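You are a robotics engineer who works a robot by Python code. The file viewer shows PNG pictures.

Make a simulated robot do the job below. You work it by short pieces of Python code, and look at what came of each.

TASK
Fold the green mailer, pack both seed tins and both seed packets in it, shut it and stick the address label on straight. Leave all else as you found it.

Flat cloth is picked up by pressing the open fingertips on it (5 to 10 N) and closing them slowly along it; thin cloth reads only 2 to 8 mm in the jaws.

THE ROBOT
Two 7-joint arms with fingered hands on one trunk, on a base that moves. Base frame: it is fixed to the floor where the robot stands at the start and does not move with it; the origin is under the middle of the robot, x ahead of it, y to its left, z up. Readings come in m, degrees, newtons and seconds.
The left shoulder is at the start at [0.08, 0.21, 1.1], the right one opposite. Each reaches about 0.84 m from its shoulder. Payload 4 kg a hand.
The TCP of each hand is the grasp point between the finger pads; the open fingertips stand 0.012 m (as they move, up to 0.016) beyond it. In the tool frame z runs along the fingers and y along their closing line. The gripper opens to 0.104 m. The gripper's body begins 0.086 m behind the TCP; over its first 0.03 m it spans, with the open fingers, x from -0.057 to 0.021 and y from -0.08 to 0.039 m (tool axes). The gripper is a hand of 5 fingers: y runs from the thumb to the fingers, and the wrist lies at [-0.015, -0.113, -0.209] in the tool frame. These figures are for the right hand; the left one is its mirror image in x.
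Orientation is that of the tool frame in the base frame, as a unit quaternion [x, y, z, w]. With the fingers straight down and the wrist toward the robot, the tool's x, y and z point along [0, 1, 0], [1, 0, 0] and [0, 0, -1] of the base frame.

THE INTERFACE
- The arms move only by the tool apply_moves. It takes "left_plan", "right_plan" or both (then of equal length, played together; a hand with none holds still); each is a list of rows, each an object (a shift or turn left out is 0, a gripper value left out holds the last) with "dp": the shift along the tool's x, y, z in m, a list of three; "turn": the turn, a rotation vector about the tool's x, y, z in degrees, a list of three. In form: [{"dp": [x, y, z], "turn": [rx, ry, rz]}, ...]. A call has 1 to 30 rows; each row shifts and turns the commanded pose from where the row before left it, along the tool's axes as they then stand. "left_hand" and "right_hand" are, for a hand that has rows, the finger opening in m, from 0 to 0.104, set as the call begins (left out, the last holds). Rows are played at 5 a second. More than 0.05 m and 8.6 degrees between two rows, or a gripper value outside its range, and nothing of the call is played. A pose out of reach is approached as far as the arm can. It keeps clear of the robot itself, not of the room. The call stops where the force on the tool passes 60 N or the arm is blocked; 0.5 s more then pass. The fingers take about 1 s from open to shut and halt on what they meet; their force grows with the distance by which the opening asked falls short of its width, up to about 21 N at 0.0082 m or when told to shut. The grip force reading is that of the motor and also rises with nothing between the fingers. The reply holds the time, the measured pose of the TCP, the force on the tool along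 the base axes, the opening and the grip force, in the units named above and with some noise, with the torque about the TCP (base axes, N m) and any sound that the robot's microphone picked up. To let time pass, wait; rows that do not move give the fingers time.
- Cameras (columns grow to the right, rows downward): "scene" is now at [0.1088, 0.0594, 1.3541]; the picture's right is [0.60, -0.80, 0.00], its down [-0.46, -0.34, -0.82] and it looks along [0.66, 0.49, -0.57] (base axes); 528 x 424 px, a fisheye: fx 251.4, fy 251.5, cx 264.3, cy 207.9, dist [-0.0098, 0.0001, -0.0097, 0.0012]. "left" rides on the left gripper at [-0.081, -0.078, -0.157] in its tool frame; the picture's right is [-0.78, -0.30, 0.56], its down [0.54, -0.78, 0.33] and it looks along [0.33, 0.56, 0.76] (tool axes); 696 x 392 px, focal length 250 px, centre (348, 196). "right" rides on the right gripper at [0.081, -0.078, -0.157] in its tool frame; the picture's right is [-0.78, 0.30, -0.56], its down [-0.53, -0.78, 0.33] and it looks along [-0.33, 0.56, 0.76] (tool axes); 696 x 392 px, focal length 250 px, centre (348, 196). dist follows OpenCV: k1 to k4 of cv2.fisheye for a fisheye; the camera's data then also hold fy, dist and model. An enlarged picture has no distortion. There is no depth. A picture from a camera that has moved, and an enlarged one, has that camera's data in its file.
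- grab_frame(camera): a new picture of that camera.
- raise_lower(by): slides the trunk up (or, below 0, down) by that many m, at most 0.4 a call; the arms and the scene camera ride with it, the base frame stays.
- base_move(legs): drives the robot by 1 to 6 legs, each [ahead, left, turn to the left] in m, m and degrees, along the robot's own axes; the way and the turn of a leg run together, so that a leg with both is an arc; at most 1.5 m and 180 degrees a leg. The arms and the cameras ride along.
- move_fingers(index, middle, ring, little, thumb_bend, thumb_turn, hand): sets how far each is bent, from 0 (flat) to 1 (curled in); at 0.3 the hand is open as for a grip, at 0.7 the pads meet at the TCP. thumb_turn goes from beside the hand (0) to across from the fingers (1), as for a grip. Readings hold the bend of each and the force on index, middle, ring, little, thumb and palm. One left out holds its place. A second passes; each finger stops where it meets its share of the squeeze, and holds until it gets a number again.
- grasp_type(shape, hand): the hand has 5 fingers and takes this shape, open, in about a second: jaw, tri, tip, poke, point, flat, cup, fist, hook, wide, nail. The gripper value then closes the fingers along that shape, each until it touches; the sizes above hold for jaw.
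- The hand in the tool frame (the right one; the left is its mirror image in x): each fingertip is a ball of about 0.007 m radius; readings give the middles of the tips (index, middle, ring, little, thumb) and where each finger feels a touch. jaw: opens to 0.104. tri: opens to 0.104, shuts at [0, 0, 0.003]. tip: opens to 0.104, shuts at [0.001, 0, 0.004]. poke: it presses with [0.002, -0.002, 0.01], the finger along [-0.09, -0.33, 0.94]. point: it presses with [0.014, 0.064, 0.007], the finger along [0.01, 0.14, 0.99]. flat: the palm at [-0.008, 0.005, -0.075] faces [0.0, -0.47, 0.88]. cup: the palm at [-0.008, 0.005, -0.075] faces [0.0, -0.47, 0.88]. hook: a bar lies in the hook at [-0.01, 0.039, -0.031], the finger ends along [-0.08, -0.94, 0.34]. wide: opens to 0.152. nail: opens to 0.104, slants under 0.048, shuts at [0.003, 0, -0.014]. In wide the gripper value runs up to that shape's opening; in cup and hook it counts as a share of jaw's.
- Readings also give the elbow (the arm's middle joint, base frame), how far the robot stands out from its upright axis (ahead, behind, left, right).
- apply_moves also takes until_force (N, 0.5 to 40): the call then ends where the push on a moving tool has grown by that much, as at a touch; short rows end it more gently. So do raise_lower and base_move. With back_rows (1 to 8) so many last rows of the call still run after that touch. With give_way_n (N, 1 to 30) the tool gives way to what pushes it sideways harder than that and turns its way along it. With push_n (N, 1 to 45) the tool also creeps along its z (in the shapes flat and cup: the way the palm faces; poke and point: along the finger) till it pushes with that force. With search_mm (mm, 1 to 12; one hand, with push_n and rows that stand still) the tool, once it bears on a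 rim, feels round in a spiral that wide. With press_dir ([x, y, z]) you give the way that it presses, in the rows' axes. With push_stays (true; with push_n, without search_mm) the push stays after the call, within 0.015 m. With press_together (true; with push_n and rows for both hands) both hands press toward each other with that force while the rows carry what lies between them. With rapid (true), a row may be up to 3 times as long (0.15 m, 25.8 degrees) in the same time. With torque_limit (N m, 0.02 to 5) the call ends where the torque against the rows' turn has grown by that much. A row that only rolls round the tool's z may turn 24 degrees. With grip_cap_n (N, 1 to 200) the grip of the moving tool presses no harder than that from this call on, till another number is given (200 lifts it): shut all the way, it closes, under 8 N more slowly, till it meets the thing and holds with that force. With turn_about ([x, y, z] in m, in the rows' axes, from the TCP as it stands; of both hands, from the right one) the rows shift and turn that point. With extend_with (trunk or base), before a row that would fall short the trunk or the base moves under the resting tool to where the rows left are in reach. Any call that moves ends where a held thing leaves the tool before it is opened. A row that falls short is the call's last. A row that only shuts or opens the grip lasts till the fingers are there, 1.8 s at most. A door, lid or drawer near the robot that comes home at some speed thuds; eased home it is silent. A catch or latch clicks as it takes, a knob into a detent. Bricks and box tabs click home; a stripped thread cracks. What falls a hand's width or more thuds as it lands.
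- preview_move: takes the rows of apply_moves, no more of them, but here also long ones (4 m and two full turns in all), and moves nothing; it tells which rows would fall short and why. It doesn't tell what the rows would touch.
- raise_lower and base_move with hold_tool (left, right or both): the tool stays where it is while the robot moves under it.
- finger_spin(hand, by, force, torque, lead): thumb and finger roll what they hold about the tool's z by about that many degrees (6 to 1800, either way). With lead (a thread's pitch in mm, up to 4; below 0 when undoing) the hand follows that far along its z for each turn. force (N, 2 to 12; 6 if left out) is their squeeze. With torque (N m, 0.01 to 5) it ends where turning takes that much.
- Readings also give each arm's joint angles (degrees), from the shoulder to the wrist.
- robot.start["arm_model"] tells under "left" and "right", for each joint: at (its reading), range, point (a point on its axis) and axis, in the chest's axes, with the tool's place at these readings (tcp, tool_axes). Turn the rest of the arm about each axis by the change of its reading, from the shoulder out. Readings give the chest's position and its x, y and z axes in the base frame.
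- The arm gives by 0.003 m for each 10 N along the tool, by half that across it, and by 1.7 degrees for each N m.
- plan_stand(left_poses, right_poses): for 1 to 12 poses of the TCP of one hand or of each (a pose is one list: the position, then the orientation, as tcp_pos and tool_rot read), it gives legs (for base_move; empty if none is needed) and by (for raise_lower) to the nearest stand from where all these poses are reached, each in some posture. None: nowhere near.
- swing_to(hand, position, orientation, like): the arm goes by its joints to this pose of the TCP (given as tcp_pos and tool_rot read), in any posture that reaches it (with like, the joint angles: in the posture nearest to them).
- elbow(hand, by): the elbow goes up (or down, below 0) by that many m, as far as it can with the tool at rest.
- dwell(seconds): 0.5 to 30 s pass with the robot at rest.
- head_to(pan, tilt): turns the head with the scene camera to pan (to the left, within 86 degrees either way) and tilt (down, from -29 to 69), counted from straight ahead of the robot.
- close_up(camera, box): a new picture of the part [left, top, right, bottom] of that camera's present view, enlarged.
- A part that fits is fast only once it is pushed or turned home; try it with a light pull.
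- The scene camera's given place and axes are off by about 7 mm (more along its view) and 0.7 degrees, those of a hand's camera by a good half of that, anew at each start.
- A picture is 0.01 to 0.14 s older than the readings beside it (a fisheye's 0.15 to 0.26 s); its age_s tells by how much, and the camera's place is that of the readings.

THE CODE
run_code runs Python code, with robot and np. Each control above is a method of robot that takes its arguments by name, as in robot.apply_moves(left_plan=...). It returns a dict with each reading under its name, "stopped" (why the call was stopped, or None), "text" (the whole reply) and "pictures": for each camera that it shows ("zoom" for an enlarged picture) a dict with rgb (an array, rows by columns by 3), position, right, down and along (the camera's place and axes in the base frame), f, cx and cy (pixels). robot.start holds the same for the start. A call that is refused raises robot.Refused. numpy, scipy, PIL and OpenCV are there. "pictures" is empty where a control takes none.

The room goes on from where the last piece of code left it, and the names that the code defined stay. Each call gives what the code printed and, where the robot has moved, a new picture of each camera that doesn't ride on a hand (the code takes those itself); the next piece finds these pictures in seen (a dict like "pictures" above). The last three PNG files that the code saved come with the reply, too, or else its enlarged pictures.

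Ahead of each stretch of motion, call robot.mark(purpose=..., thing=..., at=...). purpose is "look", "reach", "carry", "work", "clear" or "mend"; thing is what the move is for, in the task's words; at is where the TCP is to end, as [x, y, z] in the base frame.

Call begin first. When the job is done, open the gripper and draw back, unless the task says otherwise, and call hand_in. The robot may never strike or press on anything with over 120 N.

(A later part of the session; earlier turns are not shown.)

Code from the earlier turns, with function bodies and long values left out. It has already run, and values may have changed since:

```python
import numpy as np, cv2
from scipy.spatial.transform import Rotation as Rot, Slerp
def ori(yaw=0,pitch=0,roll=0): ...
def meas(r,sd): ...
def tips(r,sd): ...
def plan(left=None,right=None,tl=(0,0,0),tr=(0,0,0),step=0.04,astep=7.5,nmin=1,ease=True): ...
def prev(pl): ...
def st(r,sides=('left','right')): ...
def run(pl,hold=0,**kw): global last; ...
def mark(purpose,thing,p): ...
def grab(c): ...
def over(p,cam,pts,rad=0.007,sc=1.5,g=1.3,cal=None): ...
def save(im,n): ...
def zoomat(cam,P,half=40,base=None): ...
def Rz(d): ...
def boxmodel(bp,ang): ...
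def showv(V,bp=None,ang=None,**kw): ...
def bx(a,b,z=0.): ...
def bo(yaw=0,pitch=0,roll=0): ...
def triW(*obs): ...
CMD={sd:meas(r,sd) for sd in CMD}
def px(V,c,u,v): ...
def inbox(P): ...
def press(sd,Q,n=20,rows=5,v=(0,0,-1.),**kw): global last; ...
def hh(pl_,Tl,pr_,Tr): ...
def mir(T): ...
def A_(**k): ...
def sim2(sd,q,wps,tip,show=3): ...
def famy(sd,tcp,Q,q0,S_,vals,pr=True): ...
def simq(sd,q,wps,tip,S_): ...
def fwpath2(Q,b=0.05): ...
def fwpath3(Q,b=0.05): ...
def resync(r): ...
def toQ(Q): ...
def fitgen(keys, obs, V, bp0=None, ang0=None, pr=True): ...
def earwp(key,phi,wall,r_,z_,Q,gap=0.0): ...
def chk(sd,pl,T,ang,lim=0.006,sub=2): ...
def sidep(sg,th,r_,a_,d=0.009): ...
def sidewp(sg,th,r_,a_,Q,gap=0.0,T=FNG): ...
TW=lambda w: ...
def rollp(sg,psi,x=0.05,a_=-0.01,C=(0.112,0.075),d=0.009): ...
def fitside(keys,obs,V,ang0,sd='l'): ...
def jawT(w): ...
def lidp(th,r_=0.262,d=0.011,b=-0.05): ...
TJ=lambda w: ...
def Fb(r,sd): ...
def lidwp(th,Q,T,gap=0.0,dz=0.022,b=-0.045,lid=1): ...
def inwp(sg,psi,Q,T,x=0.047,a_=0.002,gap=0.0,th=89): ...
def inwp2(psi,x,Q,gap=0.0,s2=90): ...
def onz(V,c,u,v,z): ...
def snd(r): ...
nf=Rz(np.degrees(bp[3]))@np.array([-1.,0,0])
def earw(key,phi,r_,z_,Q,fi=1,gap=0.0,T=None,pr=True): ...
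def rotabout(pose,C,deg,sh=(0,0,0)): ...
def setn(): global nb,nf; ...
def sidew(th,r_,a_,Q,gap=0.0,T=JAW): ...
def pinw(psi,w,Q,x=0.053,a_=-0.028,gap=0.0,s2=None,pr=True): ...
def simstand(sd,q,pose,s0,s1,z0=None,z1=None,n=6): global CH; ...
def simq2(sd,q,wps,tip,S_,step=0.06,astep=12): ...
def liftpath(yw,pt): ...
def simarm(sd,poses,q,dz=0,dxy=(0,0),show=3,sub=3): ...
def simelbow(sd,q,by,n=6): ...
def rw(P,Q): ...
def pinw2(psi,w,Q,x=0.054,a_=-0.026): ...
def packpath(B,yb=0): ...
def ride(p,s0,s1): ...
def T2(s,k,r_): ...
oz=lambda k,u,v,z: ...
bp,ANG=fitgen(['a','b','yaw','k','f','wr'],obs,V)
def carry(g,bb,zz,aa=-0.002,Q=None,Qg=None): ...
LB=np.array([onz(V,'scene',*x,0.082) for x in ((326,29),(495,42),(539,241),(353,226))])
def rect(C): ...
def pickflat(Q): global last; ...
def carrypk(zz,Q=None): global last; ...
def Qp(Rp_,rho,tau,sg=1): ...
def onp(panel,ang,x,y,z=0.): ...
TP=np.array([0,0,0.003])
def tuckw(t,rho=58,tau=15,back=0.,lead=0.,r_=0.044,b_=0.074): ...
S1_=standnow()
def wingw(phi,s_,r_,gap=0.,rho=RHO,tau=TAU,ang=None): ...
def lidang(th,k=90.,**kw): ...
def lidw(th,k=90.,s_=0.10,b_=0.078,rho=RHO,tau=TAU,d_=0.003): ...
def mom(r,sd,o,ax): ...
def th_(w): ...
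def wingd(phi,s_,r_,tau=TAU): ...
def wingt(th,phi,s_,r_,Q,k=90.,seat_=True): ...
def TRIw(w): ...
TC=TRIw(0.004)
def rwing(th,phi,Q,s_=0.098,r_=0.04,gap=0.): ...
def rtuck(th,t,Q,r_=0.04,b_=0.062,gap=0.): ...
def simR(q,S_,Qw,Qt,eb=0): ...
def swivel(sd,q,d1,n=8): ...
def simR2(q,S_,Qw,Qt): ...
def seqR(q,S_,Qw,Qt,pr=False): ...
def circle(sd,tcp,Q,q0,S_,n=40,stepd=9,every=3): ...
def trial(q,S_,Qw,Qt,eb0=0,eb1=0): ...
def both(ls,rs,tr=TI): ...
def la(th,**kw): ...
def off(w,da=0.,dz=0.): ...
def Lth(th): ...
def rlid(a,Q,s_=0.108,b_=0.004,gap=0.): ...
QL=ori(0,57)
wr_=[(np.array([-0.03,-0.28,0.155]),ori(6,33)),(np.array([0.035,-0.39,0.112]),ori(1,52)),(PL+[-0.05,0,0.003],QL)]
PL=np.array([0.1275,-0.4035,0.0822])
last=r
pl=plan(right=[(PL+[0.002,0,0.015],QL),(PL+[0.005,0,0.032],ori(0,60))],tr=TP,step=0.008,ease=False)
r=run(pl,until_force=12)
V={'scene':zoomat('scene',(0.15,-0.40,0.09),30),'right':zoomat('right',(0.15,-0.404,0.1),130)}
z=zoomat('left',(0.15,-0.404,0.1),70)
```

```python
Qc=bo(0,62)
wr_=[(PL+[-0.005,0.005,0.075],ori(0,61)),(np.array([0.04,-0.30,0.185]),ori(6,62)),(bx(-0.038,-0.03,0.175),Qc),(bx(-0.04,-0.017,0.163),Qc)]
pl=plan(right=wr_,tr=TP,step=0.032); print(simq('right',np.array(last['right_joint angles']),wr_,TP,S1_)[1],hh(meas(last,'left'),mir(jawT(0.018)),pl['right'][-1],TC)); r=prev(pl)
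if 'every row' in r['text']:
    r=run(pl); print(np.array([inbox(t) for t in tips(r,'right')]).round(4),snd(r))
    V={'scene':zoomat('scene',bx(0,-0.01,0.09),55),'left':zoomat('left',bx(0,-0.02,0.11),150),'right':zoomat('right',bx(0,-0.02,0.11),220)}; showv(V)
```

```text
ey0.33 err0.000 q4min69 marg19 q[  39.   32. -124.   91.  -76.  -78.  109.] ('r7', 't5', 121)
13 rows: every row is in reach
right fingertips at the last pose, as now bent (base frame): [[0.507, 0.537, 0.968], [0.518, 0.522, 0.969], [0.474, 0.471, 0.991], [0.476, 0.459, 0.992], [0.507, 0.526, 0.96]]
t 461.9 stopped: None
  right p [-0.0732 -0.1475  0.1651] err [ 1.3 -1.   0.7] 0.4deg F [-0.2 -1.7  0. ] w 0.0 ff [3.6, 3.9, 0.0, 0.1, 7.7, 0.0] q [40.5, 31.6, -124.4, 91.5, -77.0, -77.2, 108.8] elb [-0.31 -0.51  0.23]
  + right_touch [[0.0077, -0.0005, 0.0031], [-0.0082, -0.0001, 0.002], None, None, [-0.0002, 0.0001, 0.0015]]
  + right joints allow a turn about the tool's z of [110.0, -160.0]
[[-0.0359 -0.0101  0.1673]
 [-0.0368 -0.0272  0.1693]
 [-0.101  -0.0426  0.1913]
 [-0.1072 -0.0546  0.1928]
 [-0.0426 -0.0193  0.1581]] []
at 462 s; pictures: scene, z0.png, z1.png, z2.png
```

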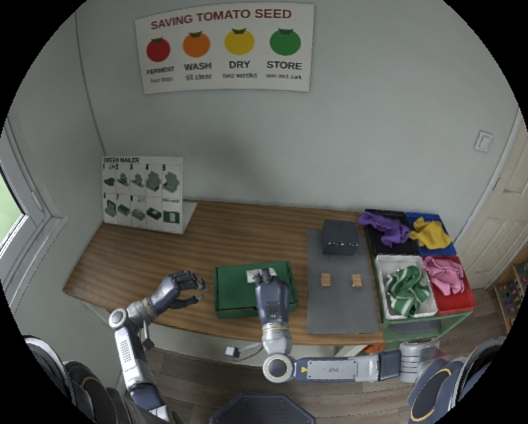

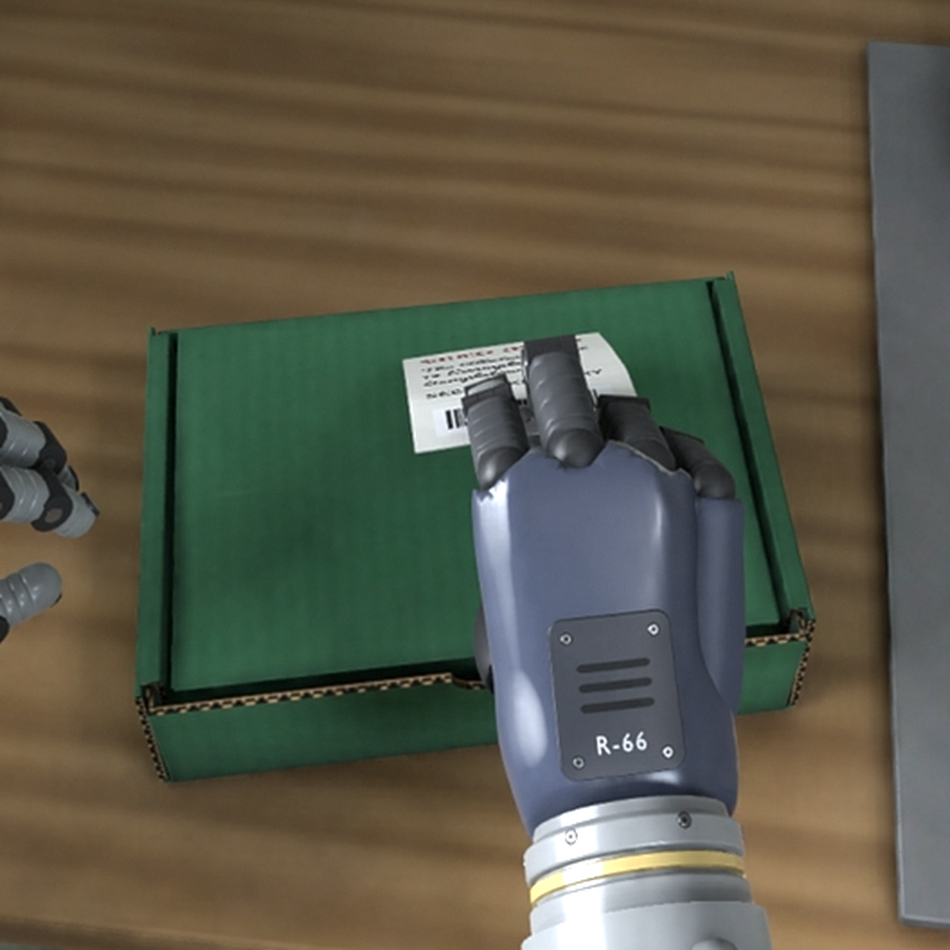

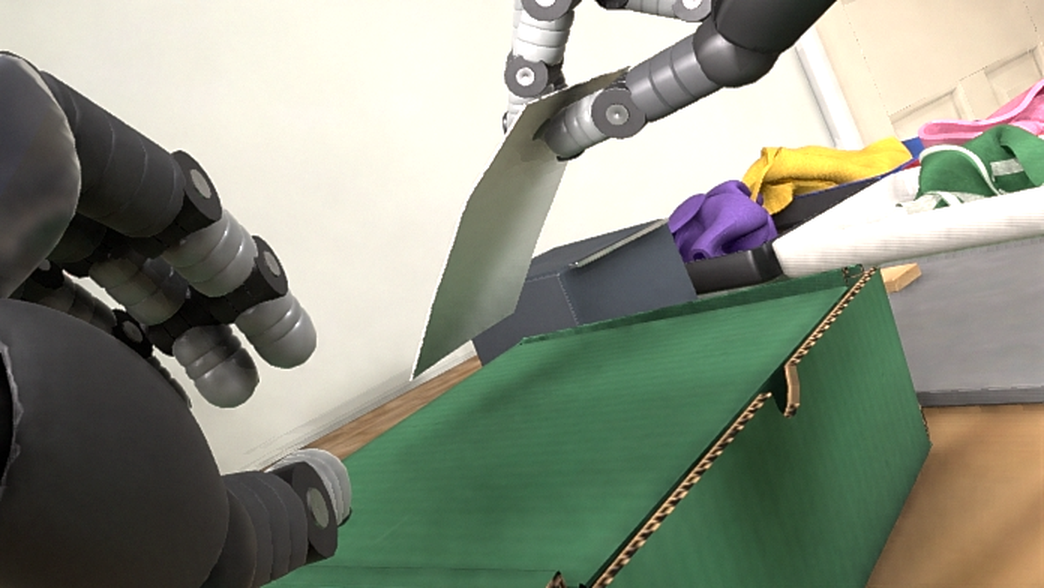

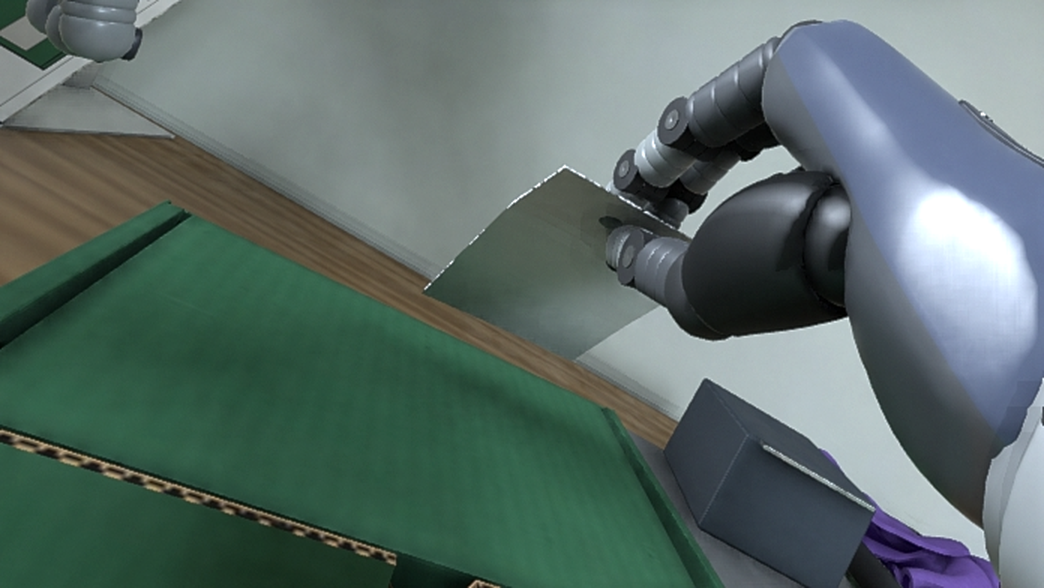

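```python
obs=[(('front',2),'scene',139,708),(('front',1),'scene',811,634),(('front',3),'scene',162,781),(('front',0),'scene',795,704),(('back',2),'scene',153,331),(('back',1),'scene',731,273),(('lid',2),'scene',171,692),(('lid',1),'scene',778,622),(('lid',3),'scene',178,334),(('lid',0),'scene',706,282),(('lid',3),'right',191,215),(('back',2),'right',168,202),(('back',1),'right',608,409),(('lid',0,3),'right',400,311),(('front',1),'left',876,267),(('front',0),'left',930,445),(('back',1),'left',523,339),(('front',1,2),'right',200,492),(('front',1,2),'left',680,495)]
b_,a_=fitgen(['a','b','yaw','f','k','lid'],obs,V); bp[:]=b_; ANG.update(a_); setn()
def T3(*o):
    P,e=triW(*[px(V,*x) for x in o]); return P,e
C={}
for n,o in {'TL':[('scene',403,360),('left',410,380),('right',423,291)],'TR':[('scene',598,332),('left',515,312),('right',575,361)],'BL':[('scene',416,453),('left',525,105),('right',565,166)]}.items():
    C[n],e=T3(*o); print(n,inbox(C[n]).round(4),e, inbox(T3(*o[1:])[0]).round(4), inbox(T3(o[0],o[1])[0]).round(4))
d=inbox(C['TL'])-inbox(C['TR']); print('far edge',d.round(4),np.linalg.norm(d),'yaw',np.degrees(np.arctan2(-d[0],d[1])),'roll',np.degrees(np.arcsin(d[2]/np.linalg.norm(d))))
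print([inbox(p).round(4) for p in boxmodel(bp,ANG)[0]['lid']])
for nm,(p1,p2) in {'back':((178,334),(706,282)),'front':((171,692),(778,622)),'left':((178,334),(171,692)),'right':((706,282),(778,622))}.items():
    z1,z2={'back':(0.075,0.075),'front':(0.0705,0.0705),'left':(0.075,0.0705),'right':(0.075,0.0705)}[nm]
    A,B=inbox(onz(V,'scene',*p1,z1)),inbox(onz(V,'scene',*p2,z2)); d=A-B; print(nm,A.round(4),B.round(4),round(float(np.degrees(np.arctan2(d[1],d[0]))),2))
showv(V,bp,ANG,only=['lid','front'])
```

```text
{'a': -36.6, 'b': -119.4, 'yaw': 12.8, 'f': 85.1, 'k': 92.2, 'lid': 91.6} res [0.6, 0.9, 0.9, 0.9, 0.3, 0.7, 1.1, 0.3, 1.1, 1.0, 1.9, 2.6, 0.9, 0.5, 0.5, 0.1, 1.8, 0.4, 0.4]
TL [0.0315 0.0166 0.097 ] [2.7 0.9 3.3] [0.0366 0.0122 0.0956] [0.0309 0.019  0.0972]
TR [ 0.0319 -0.0597  0.0991] [3.9 1.2 4.1] [ 0.0375 -0.0673  0.0971] [ 0.0322 -0.0571  0.099 ]
BL [-0.0522  0.0171  0.1706] [1.3 1.3 1.9] [-0.0491  0.0142  0.1709] [-0.0522  0.0186  0.1703]
far edge [-0.0004  0.0763 -0.0021] 0.07637468013135866 yaw 0.26539201661364353 roll -1.5504047001291787
[array([ 0.0717, -0.107 ,  0.0739]), array([-0.0715, -0.107 ,  0.0643]), array([-0.0715,  0.107 ,  0.0643]), array([0.0717, 0.107 , 0.0739])]
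back [0.0689 0.1076 0.075 ] [ 0.0691 -0.1072  0.075 ] 90.05
front [-0.0747  0.1081  0.0705] [-0.0749 -0.1061  0.0705] 89.94
left [0.0689 0.1076 0.075 ] [-0.0747  0.1081  0.0705] -0.19
right [ 0.0691 -0.1072  0.075 ] [-0.0749 -0.1061  0.0705] -0.43
at 462 s; pictures: z0.png, z1.png, z2.png
```

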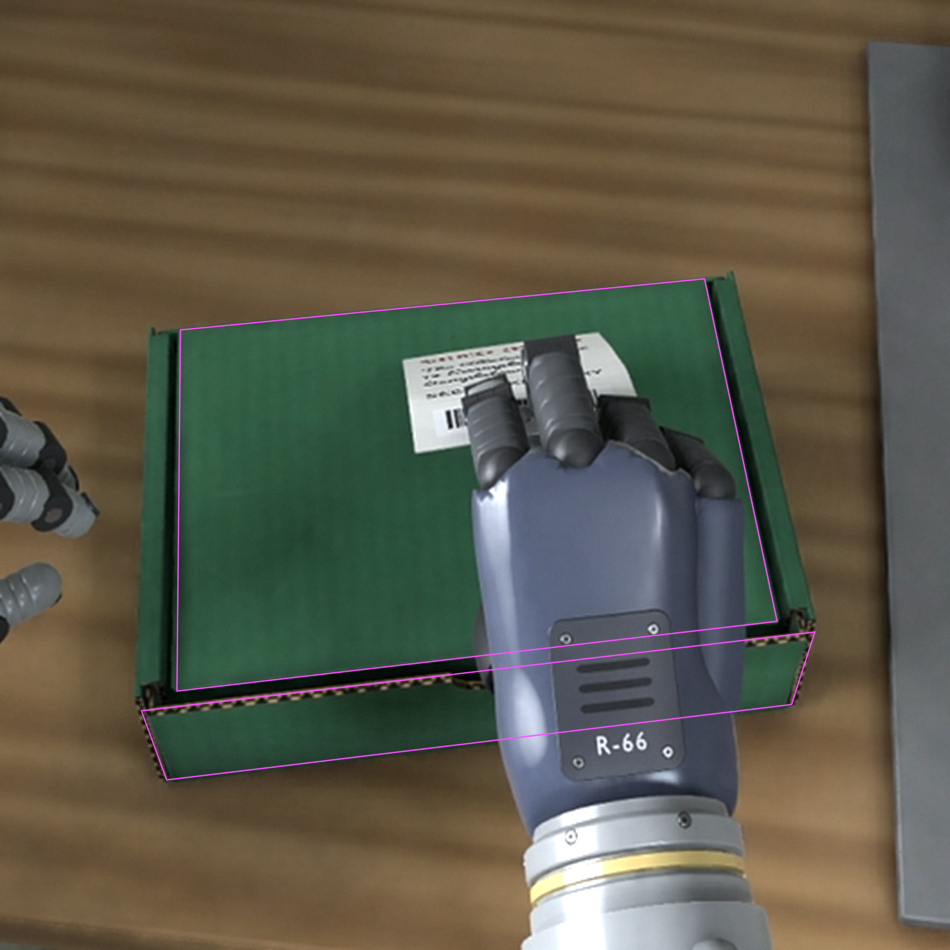

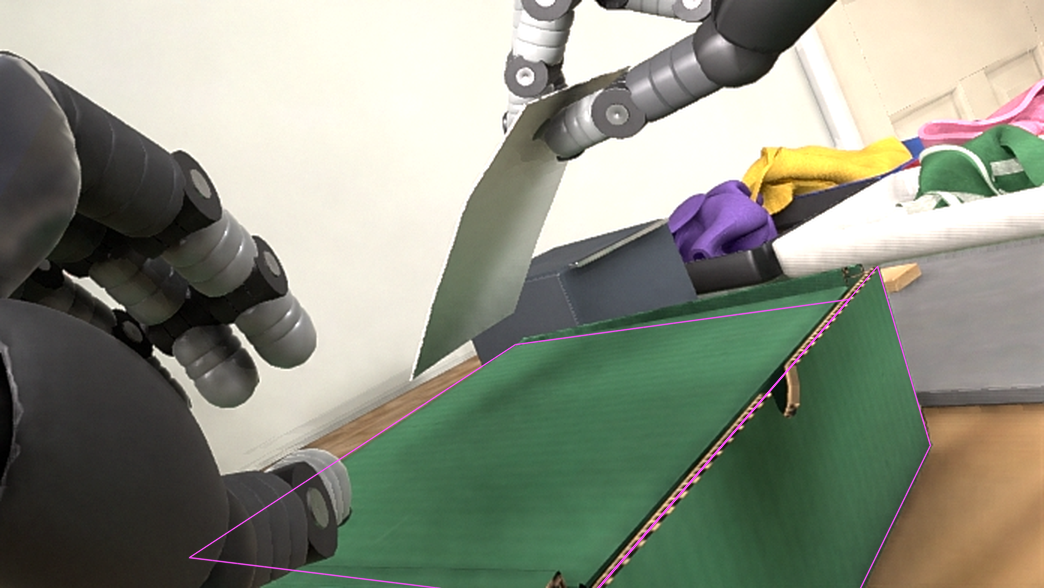

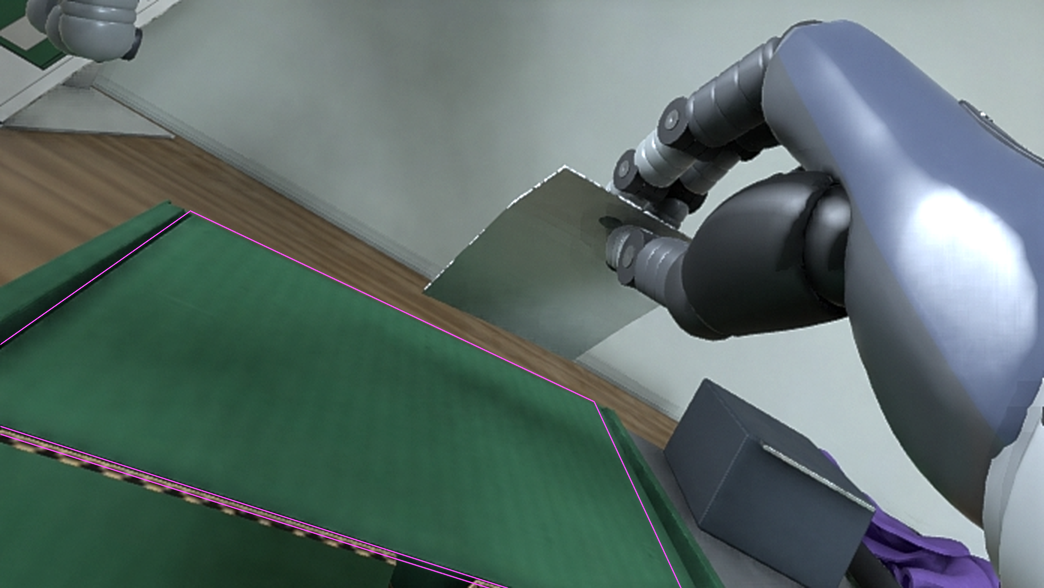

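```python
Pg=CMD['right'][0]+CMD['right'][1]@TP; print(inbox(Pg))
Qk=Rot.from_rotvec(-nf*np.radians(1.4)).as_matrix()@Rz(-0.7)@CMD['right'][1]
Rk=Qk@CMD['right'][1].T
mid=(C['TL']+C['TR'])/2; gm=meas(last,'right')[0]+meas(last,'right')[1]@TP
far_new=gm+Rk@(mid-gm); print(inbox(far_new), (Rz(-np.degrees(bp[3]))@Rk@(C['TL']-C['TR'])).round(4))
sh=bx(0.0555,-0.0205,0.079)-far_new; print(sh)
pl=plan(right=[(Pg+sh,Qk)],tr=TP,step=0.01,ease=False)
r=run(pl); print(np.array([inbox(t) for t in tips(r,'right')]).round(4),snd(r))
V={'scene':zoomat('scene',bx(0,-0.01,0.09),55),'left':zoomat('left',bx(0,-0.02,0.10),150),'right':zoomat('right',bx(0,-0.02,0.10),220)}; showv(V)
```

```text
[-0.04033013 -0.01802791  0.163     ]
[ 0.03165246 -0.02082466  0.09801889] [ 0.0006  0.0764 -0.0002]
[ 0.02318254  0.00560182 -0.01901889]
t 463.0 stopped: None
  right p [-0.05   -0.1424  0.1452] err [ 1.3 -1.5 -0.2] 0.4deg F [-1.   0.3  0.8] w 0.0004 ff [3.5, 3.9, 0.0, 0.0, 7.7, 0.0] q [36.0, 30.1, -118.1, 84.5, -77.8, -74.6, 113.7] elb [-0.31 -0.49  0.22]
  + right_touch [[0.0089, 0.0005, 0.0037], [-0.0088, 0.0004, 0.0025], None, None, [-0.0004, 0.0004, 0.002]]
  + right joints allow a turn about the tool's z of [100.0, -140.0]
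[[-0.0123 -0.0115  0.1476]
 [-0.0128 -0.029   0.1482]
 [-0.0779 -0.0437  0.1709]
 [-0.0843 -0.0556  0.1721]
 [-0.0191 -0.0204  0.1382]] []
at 463 s; pictures: scene, z0.png, z1.png, z2.png
```

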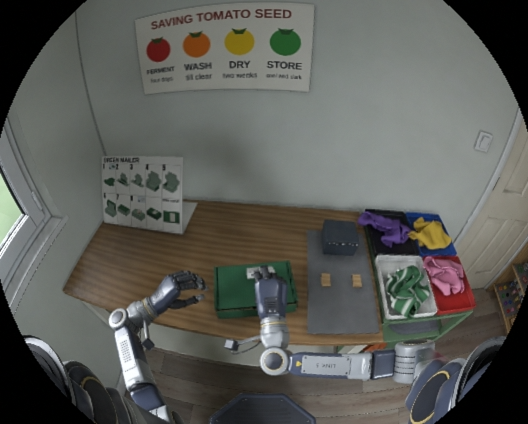

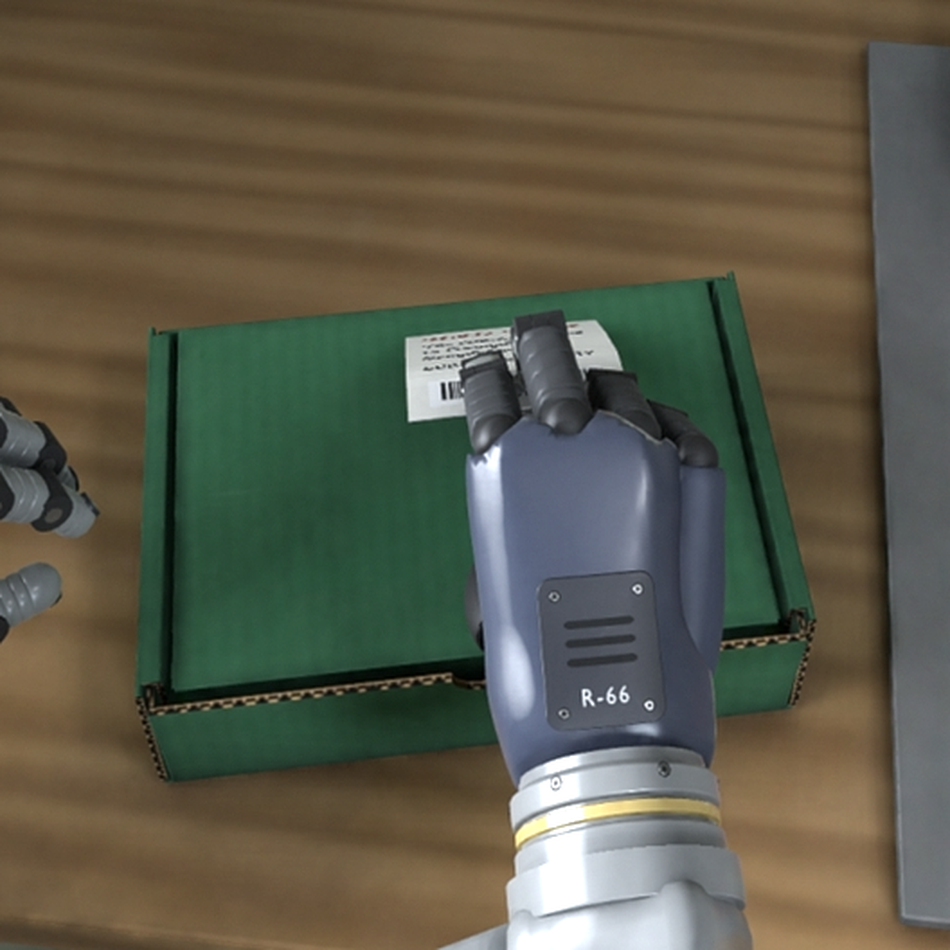

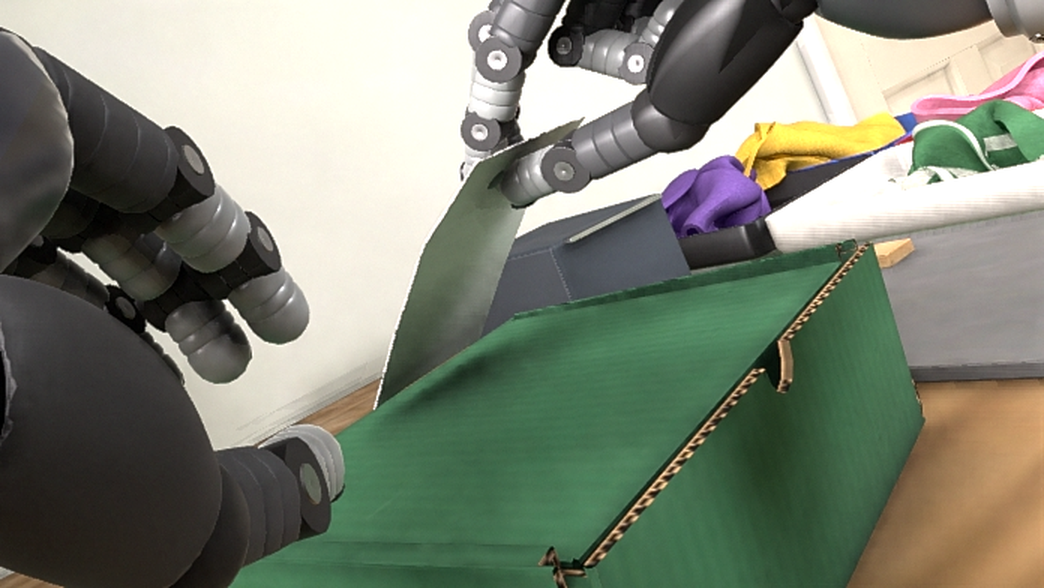

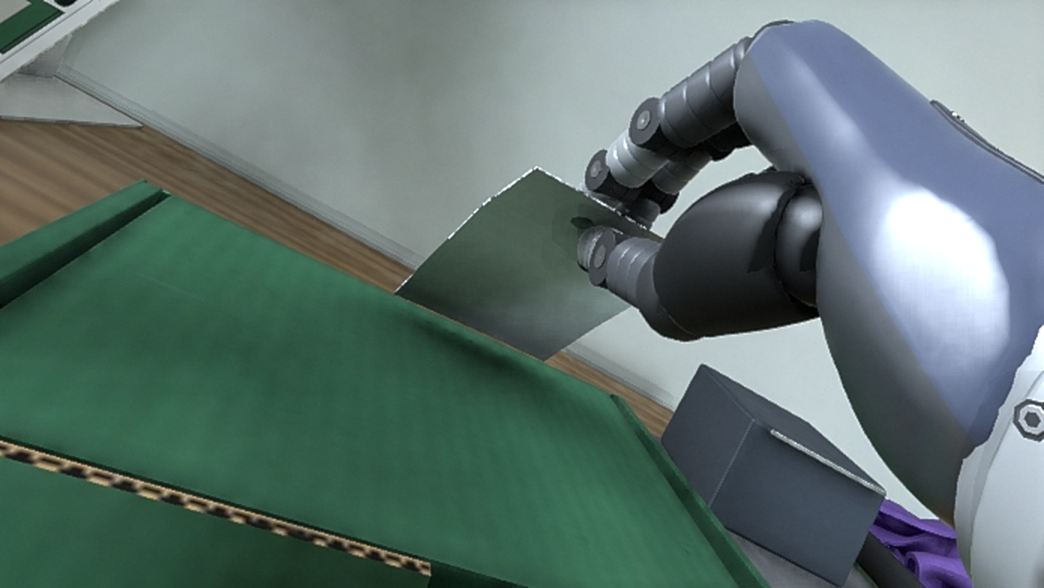

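```python
for n,o in {'TL':[('scene',406,337),('left',374,408),('right',394,293)],'TR':[('scene',596,320),('left',482,336),('right',544,361)],'BL':[('scene',409,422),('left',480,161),('right',536,167)]}.items():
    C[n],e=T3(*o); print(n,inbox(C[n]).round(4),e, inbox(T3(o[0],o[1])[0]).round(4))
d=inbox(C['TL'])-inbox(C['TR']); yw=np.degrees(np.arctan2(-d[0],d[1])); print('far edge',d.round(4),'yaw',yw,'roll',np.degrees(np.arcsin(d[2]/np.linalg.norm(d))))
d2=inbox(C['TL'])-inbox(C['BL']); print('left edge',d2.round(4),np.degrees(np.arctan2(d2[1],d2[0])))
Pg=CMD['right'][0]+CMD['right'][1]@TP; print(inbox(Pg))
```

```text
TL [0.0552 0.0169 0.0787] [0.7 0.9 1. ] [0.0552 0.0175 0.0784]
TR [ 0.0531 -0.0589  0.0798] [0.3 0.3 0.2] [ 0.0531 -0.0589  0.0797]
BL [-0.0301  0.0188  0.1527] [0.7 0.4 0.9] [-0.0301  0.0195  0.1526]
far edge [ 0.0021  0.0758 -0.0011] yaw -1.5788511544337924 roll -0.8327300145242332
left edge [ 0.0853 -0.002  -0.074 ] -1.3109367871299704
[-0.0164826  -0.01770325  0.14398111]
at 463 s; pictures: none, as the robot has not moved
```

```python
Qk2=Rot.from_rotvec(-nf*np.radians(0.6)).as_matrix()@Rz(1.0)@CMD['right'][1]
def pit(Q,d): return Q@Rot.from_euler('x',-d,degrees=True).as_matrix()
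bb=-0.0177-0.0003
wr_=[(bx(-0.0165,bb,0.139),Qk2),(bx(-0.026,bb,0.128),Qk2),(bx(-0.0365,bb,0.112),pit(Qk2,-1)),(bx(-0.042,bb,0.098),pit(Qk2,-3))]
pl=plan(right=wr_,tr=TP,step=0.009,ease=False); chk('right',pl,TRIw(0),ANG,0.02)
mark('carry','address label',pl['right'][-1][0])
r=run(pl); print(np.array([inbox(t) for t in tips(r,'right')]).round(4),snd(r))
V={'scene':zoomat('scene',bx(0,-0.01,0.08),50),'left':zoomat('left',bx(0,-0.02,0.09),150),'right':zoomat('right',bx(0,-0.02,0.09),220)}; showv(V)
```

```text
right 6 rows {'front': ('t6', 10, 'row6'), 'lid': ('t7', 17, 'row6'), 'tuck': ('t6', 17, 'row6')}
t 464.6 stopped: None
  right p [-0.0766 -0.1474  0.0983] err [-0.5 -0.6 -1.2] 0.5deg F [-0.3  0.   0.8] w 0.0004 ff [3.5, 4.0, 0.0, 0.1, 7.5, 0.0] q [38.2, 28.0, -124.7, 79.9, -78.4, -76.7, 119.5] elb [-0.32 -0.49  0.22]
  + right_touch [[0.0075, -0.0001, 0.0028], [-0.0089, 0.0006, 0.0014], None, None, [-0.0014, 0.0, 0.0025]]
  + right joints allow a turn about the tool's z of [90.0, -320.0]
[[-0.0394 -0.0105  0.1005]
 [-0.0395 -0.028   0.1009]
 [-0.1032 -0.044   0.1267]
 [-0.1092 -0.0561  0.1281]
 [-0.0465 -0.0193  0.0914]] []
at 465 s; pictures: scene, z0.png, z1.png, z2.png
```

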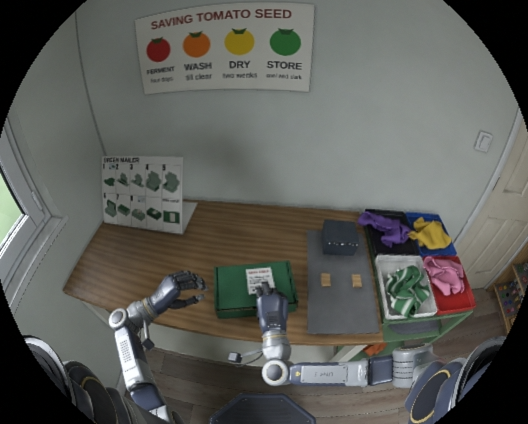

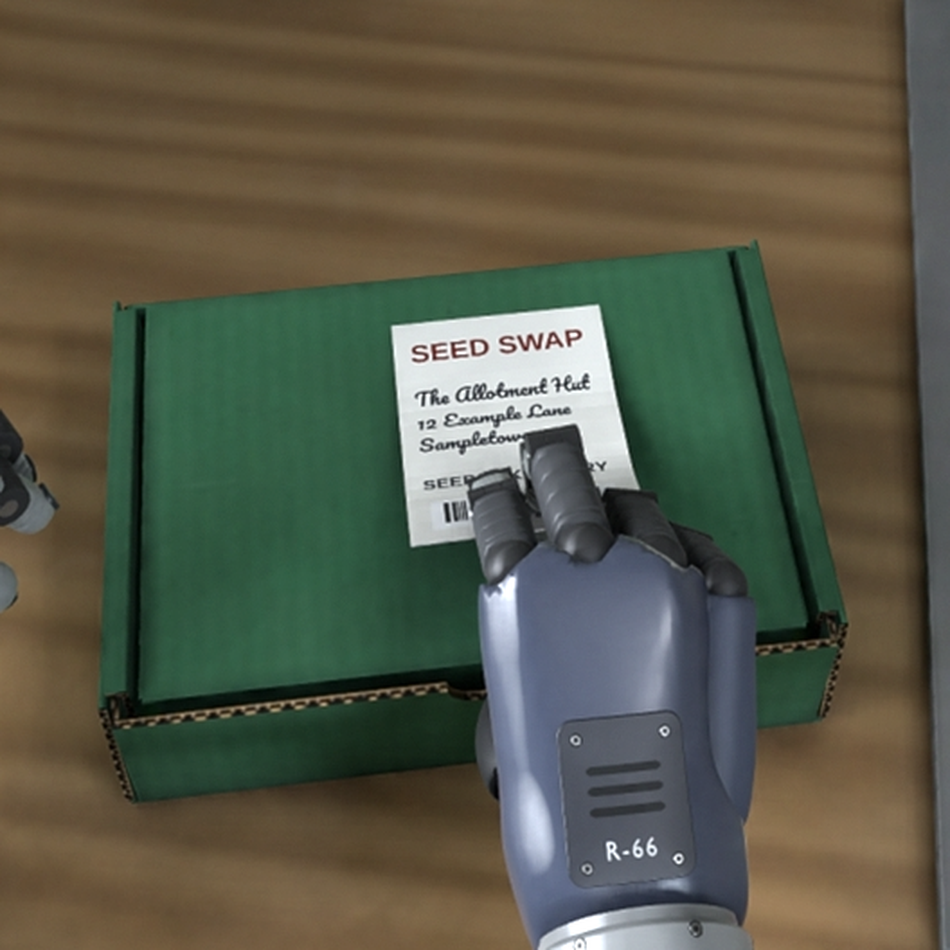

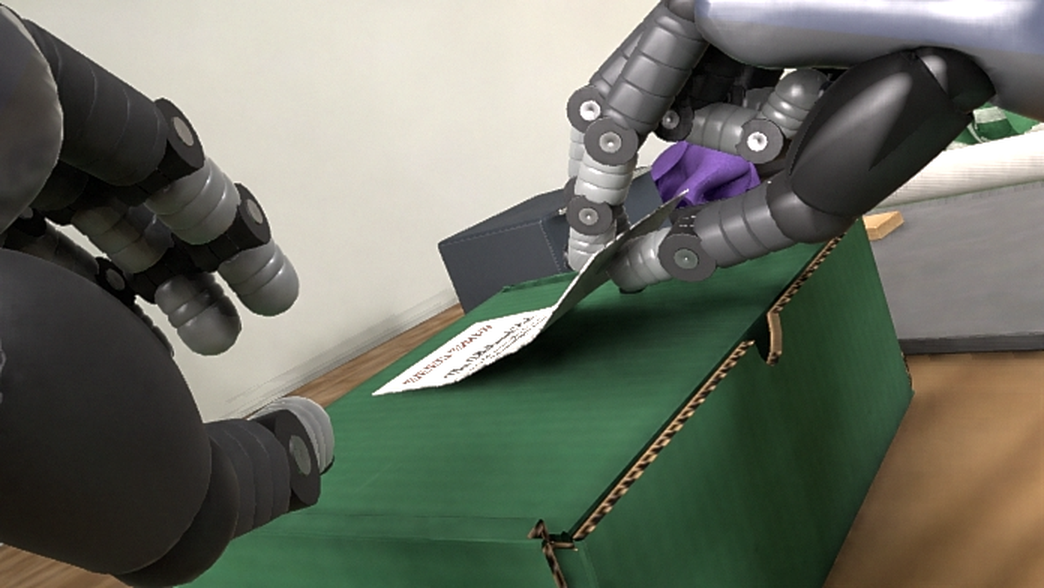

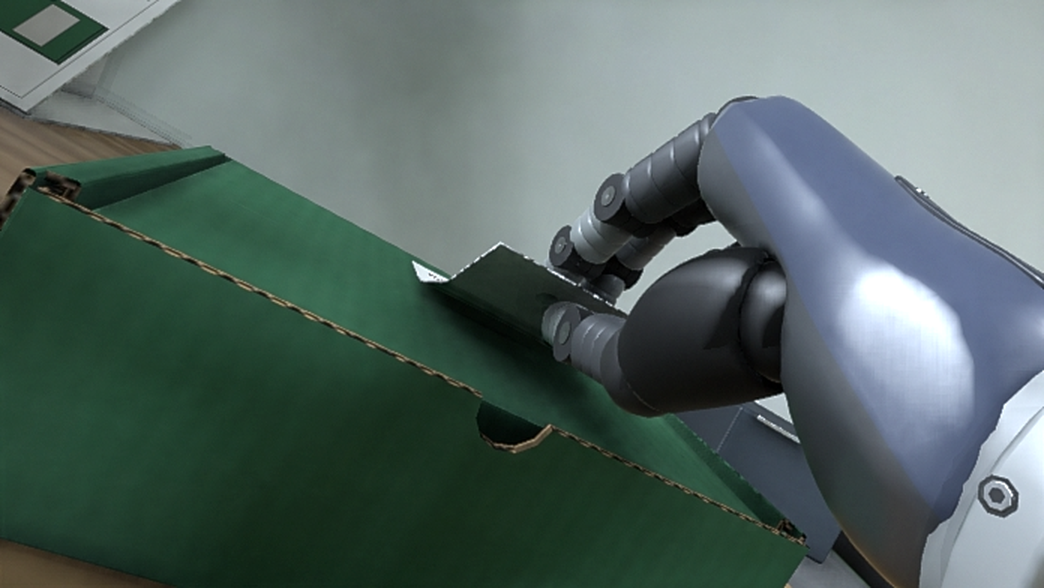

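```python
A,B=inbox(onz(V,'scene',391,325,0.0745)),inbox(onz(V,'scene',599,304.5,0.0745)); A2,B2=inbox(onz(V,'scene',147,308,0.075)),inbox(onz(V,'scene',729,250,0.075))
print(A.round(4),B.round(4),np.degrees(np.arctan2(-(A-B)[0],(A-B)[1])),A2.round(4),B2.round(4),np.degrees(np.arctan2(-(A2-B2)[0],(A2-B2)[1])))
print(inbox(onz(V,'left',455,383,0.073)).round(3),inbox(onz(V,'left',373,394,0.0745)).round(3))
qL=np.array(last['left_joint angles']); TLp=mir(jawT(0.032))
for yw,pt in ((-85,0),(-70,0)):
    Qp_=bo(yw,pt); Pp=bx(0.035,-0.0205,0.0855)
    wl_=[(bx(-0.02,0.11,0.15),Rot.from_rotvec(0.4*Rot.from_matrix(Qp_@CMD['left'][1].T).as_rotvec()).as_matrix()@CMD['left'][1]),(Pp+[0,0.02,0.035],Qp_),(Pp+[0,0,0.006],Qp_)]
    pl=plan(left=wl_); chk('left',pl,TLp,ANG,0.012); print(simq('left',qL,wl_,(0,0,0),S1_)[1],min((hh(p,TLp,meas(last,'right'),TRIw(0))[2],i) for i,p in enumerate(pl['left'])),hh(pl['left'][-1],TLp,meas(last,'right'),TRIw(0)))
    print(np.array([inbox(Pp+Qp_@t) for t in TLp]).round(4))
```

```text
[0.0522 0.0197 0.0745] [ 0.0521 -0.0562  0.0745] -0.07593590887586323 [0.0694 0.1071 0.075 ] [ 0.0699 -0.1078  0.075 ] 0.130672339244099
[0.014 0.017 0.073] [0.049 0.023 0.074]
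left 11 rows {'lid': ('i7', 7, 'row11')}
ey0.20 err0.000 q4min60 marg27 q[  0.  40. -19.  60.  45. -80. -61.] (25, 10) ('l7', 'm7', 25)
[[ 0.031  -0.0439  0.0812]
 [ 0.048  -0.0425  0.0809]
 [ 0.0643 -0.042   0.0849]
 [ 0.0793 -0.0412  0.099 ]
 [ 0.0329  0.0034  0.0822]]
left 11 rows {'lid': ('i7', 7, 'row11')}
ey0.20 err0.000 q4min69 marg29 q[ -1.  35. -18.  69.  37. -75. -46.] (37, 10) ('l7', 'm7', 37)
[[ 0.0372 -0.0442  0.0812]
 [ 0.0532 -0.0384  0.0809]
 [ 0.0689 -0.0337  0.0849]
 [ 0.0831 -0.029   0.099 ]
 [ 0.0268  0.0021  0.0822]]
at 465 s; pictures: none, as the robot has not moved
```

```python
Qp_=bo(-80,0); Pp=bx(0.031,-0.018,0.0855)
wl_=[(bx(-0.02,0.11,0.15),Rot.from_rotvec(0.4*Rot.from_matrix(Qp_@CMD['left'][1].T).as_rotvec()).as_matrix()@CMD['left'][1]),(Pp+[0,0.02,0.035],Qp_),(Pp+[0,0,0.005],Qp_)]
pl=plan(left=wl_); print(min((hh(p,TLp,meas(last,'right'),TRIw(0))[2],i) for i,p in enumerate(pl['left']))); r=prev(pl)
if 'every row' in r['text']:
    mark('reach','address label',Pp)
    r=run(pl,left_hand=0.034,grip_cap_n=200); print(np.array([inbox(t) for t in tips(r,'left')]).round(4))
    V={'scene':zoomat('scene',bx(0,-0.01,0.08),55),'left':grab('left'),'right':zoomat('right',bx(0,-0.02,0.09),220)}; showv(V)
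```

```text
(24, 10)
11 rows: every row is in reach
left fingertips at the last pose, as now bent (base frame): [[0.574, 0.556, 0.888], [0.585, 0.568, 0.888], [0.597, 0.579, 0.892], [0.608, 0.589, 0.904], [0.554, 0.583, 0.889]]
t 467.3 stopped: None
  left p [-0.003  -0.1288  0.0917] err [-0.6  1.3  1.2] 0.4deg F [-0.1 -0.2  0.6] w 0.0337 ff [0.0, 0.1, 0.1, 0.1, 0.0, 0.0] q [-0.1, 37.3, -18.5, 65.5, 41.3, -79.6, -55.3] elb [-0.32  0.04  0.23]
  + right_touch [[0.0075, 0.0003, 0.0032], [-0.0094, -0.0003, 0.0011], None, None, [-0.0016, 0.0001, 0.0013]]
  + left joints allow a turn about the tool's z of [60.0, -180.0]
[[ 0.0284 -0.0408  0.0877]
 [ 0.0448 -0.0387  0.0874]
 [ 0.0622 -0.0362  0.0913]
 [ 0.0773 -0.0346  0.1032]
 [ 0.0265  0.0083  0.089 ]]
at 467 s; pictures: scene, z0.png, z1.png, z2.png
```

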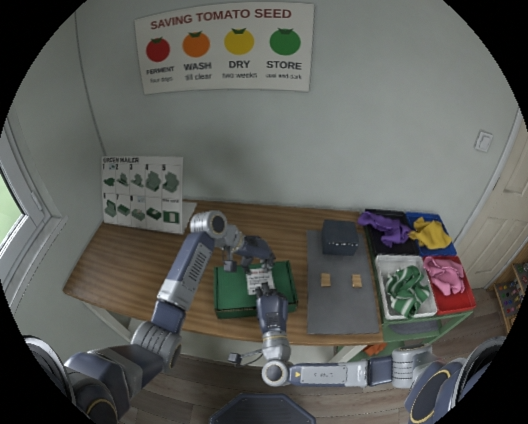

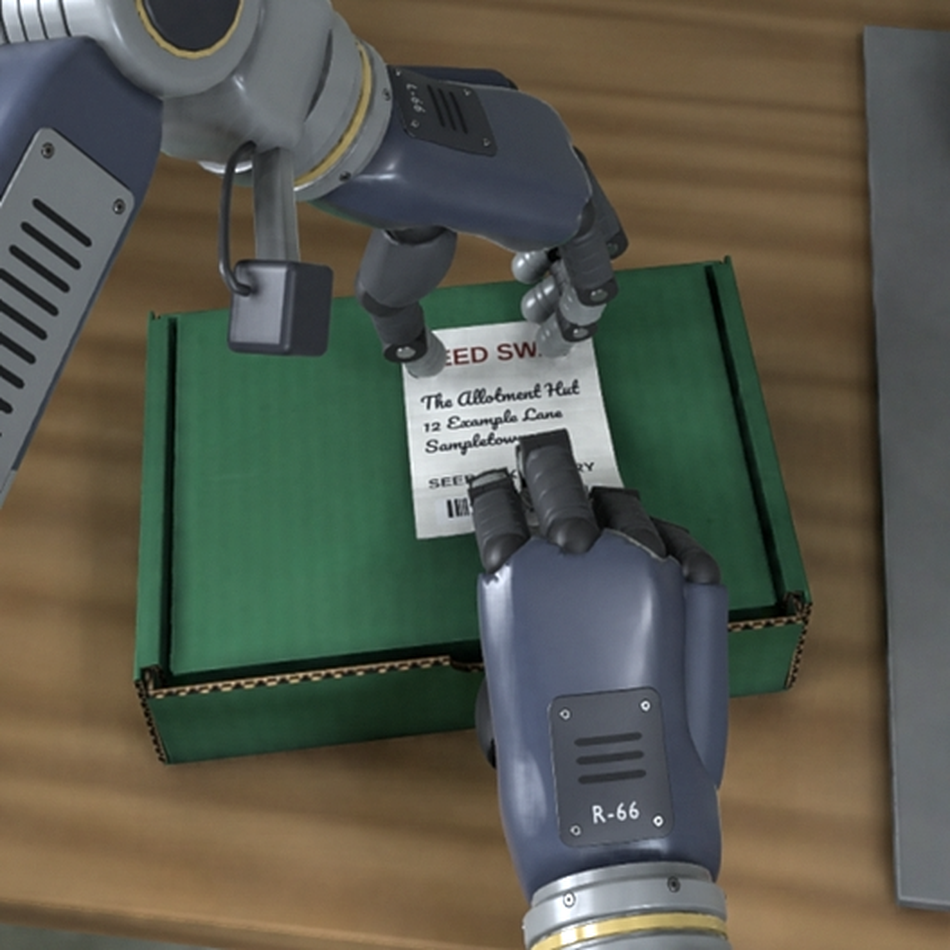

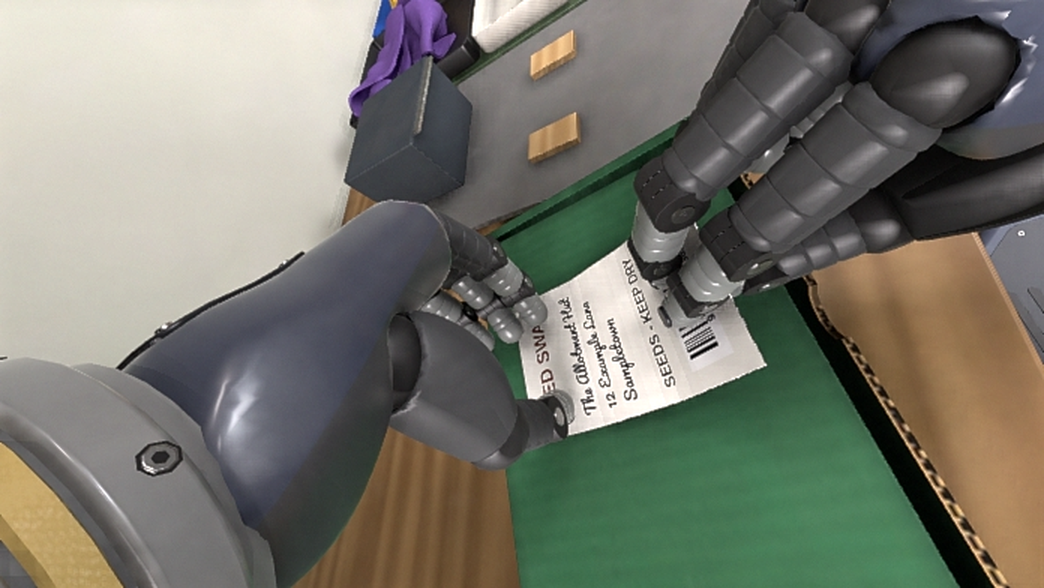

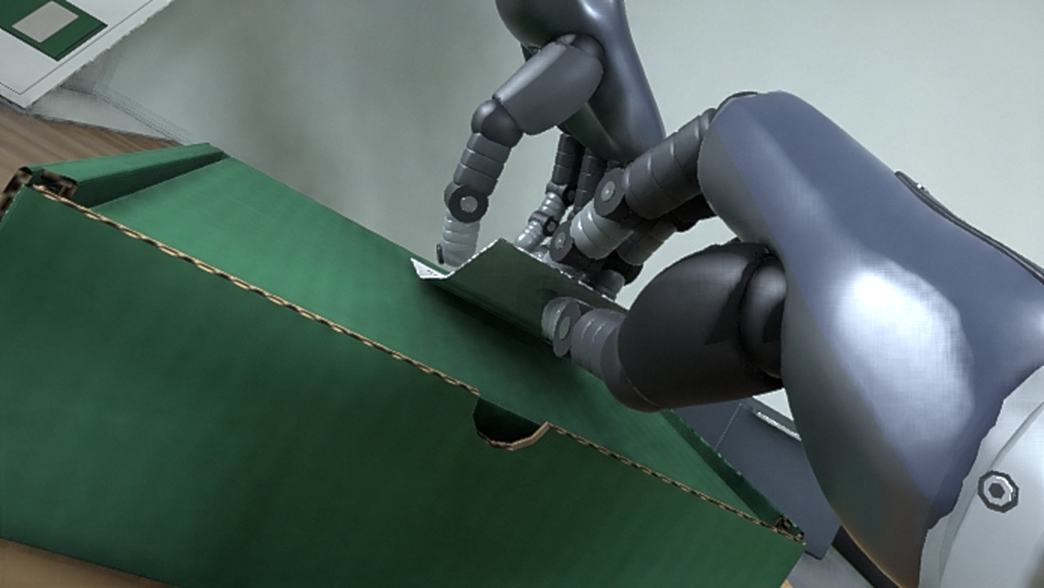

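```python
mark('work','address label (press it on)',Pp)
r=run(plan(left=[(Pp+[0,0,-0.001],Qp_)]),until_force=3)
r=press('left',Qp_,n=9,rows=5); print(np.array([inbox(t) for t in tips(r,'left')]).round(4),snd(r),Fb(r,'right'))
V={'scene':zoomat('scene',bx(0,-0.01,0.08),55),'left':grab('left'),'right':zoomat('right',bx(0,-0.02,0.09),220)}; showv(V)
```

```text
t 467.9 stopped: None
  left p [-0.0037 -0.1303  0.0855] err [-1.3 -0.2  1. ] 0.2deg F [0.3 0.4 0.3] w 0.0337 ff [0.0, 0.0, 0.0, 0.1, 0.0, 0.0] q [-0.2, 36.7, -18.5, 65.1, 41.3, -78.7, -56.0] elb [-0.32  0.04  0.22]
  + right_touch [[0.0077, 0.0, 0.0029], [-0.009, 0.0001, 0.0016], None, None, [-0.0007, 0.001, 0.002]]
  + left joints allow a turn about the tool's z of [60.0, -180.0]
t 469.4 stopped: None
  left p [-0.0025 -0.1319  0.0841] err [-1.1 -0.1  5.3] 0.3deg F [-2.1 -0.2 10.7] w 0.0331 ff [5.2, 3.2, 0.0, 0.1, 2.3, 0.1] q [-0.2, 36.7, -18.4, 64.4, 41.7, -78.0, -56.6] elb [-0.32  0.04  0.22]
  + left_mean force [-1.23, -0.54, 8.06]
  + left_still pressing with 9
  + left_touch [[-0.0094, 0.0239, 0.0129], [0.013, 0.0207, 0.0115], None, None, [-0.0033, -0.0289, 0.0119]]
  + right_mean force [1.05, 0.45, -0.68]
  + right_touch [[0.0082, -0.0001, 0.0049], [-0.0093, 0.0, 0.0031], None, None, [-0.0009, 0.0002, 0.0017]]
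  + left joints allow a turn about the tool's z of [60.0, -170.0]
[[ 0.0289 -0.0437  0.0797]
 [ 0.0463 -0.04    0.0804]
 [ 0.0621 -0.0393  0.084 ]
 [ 0.0771 -0.0376  0.0959]
 [ 0.0264  0.0052  0.0811]] [] [ 1.8 -0.3 -0.4]
at 469 s; pictures: scene, z0.png, z1.png, z2.png
```

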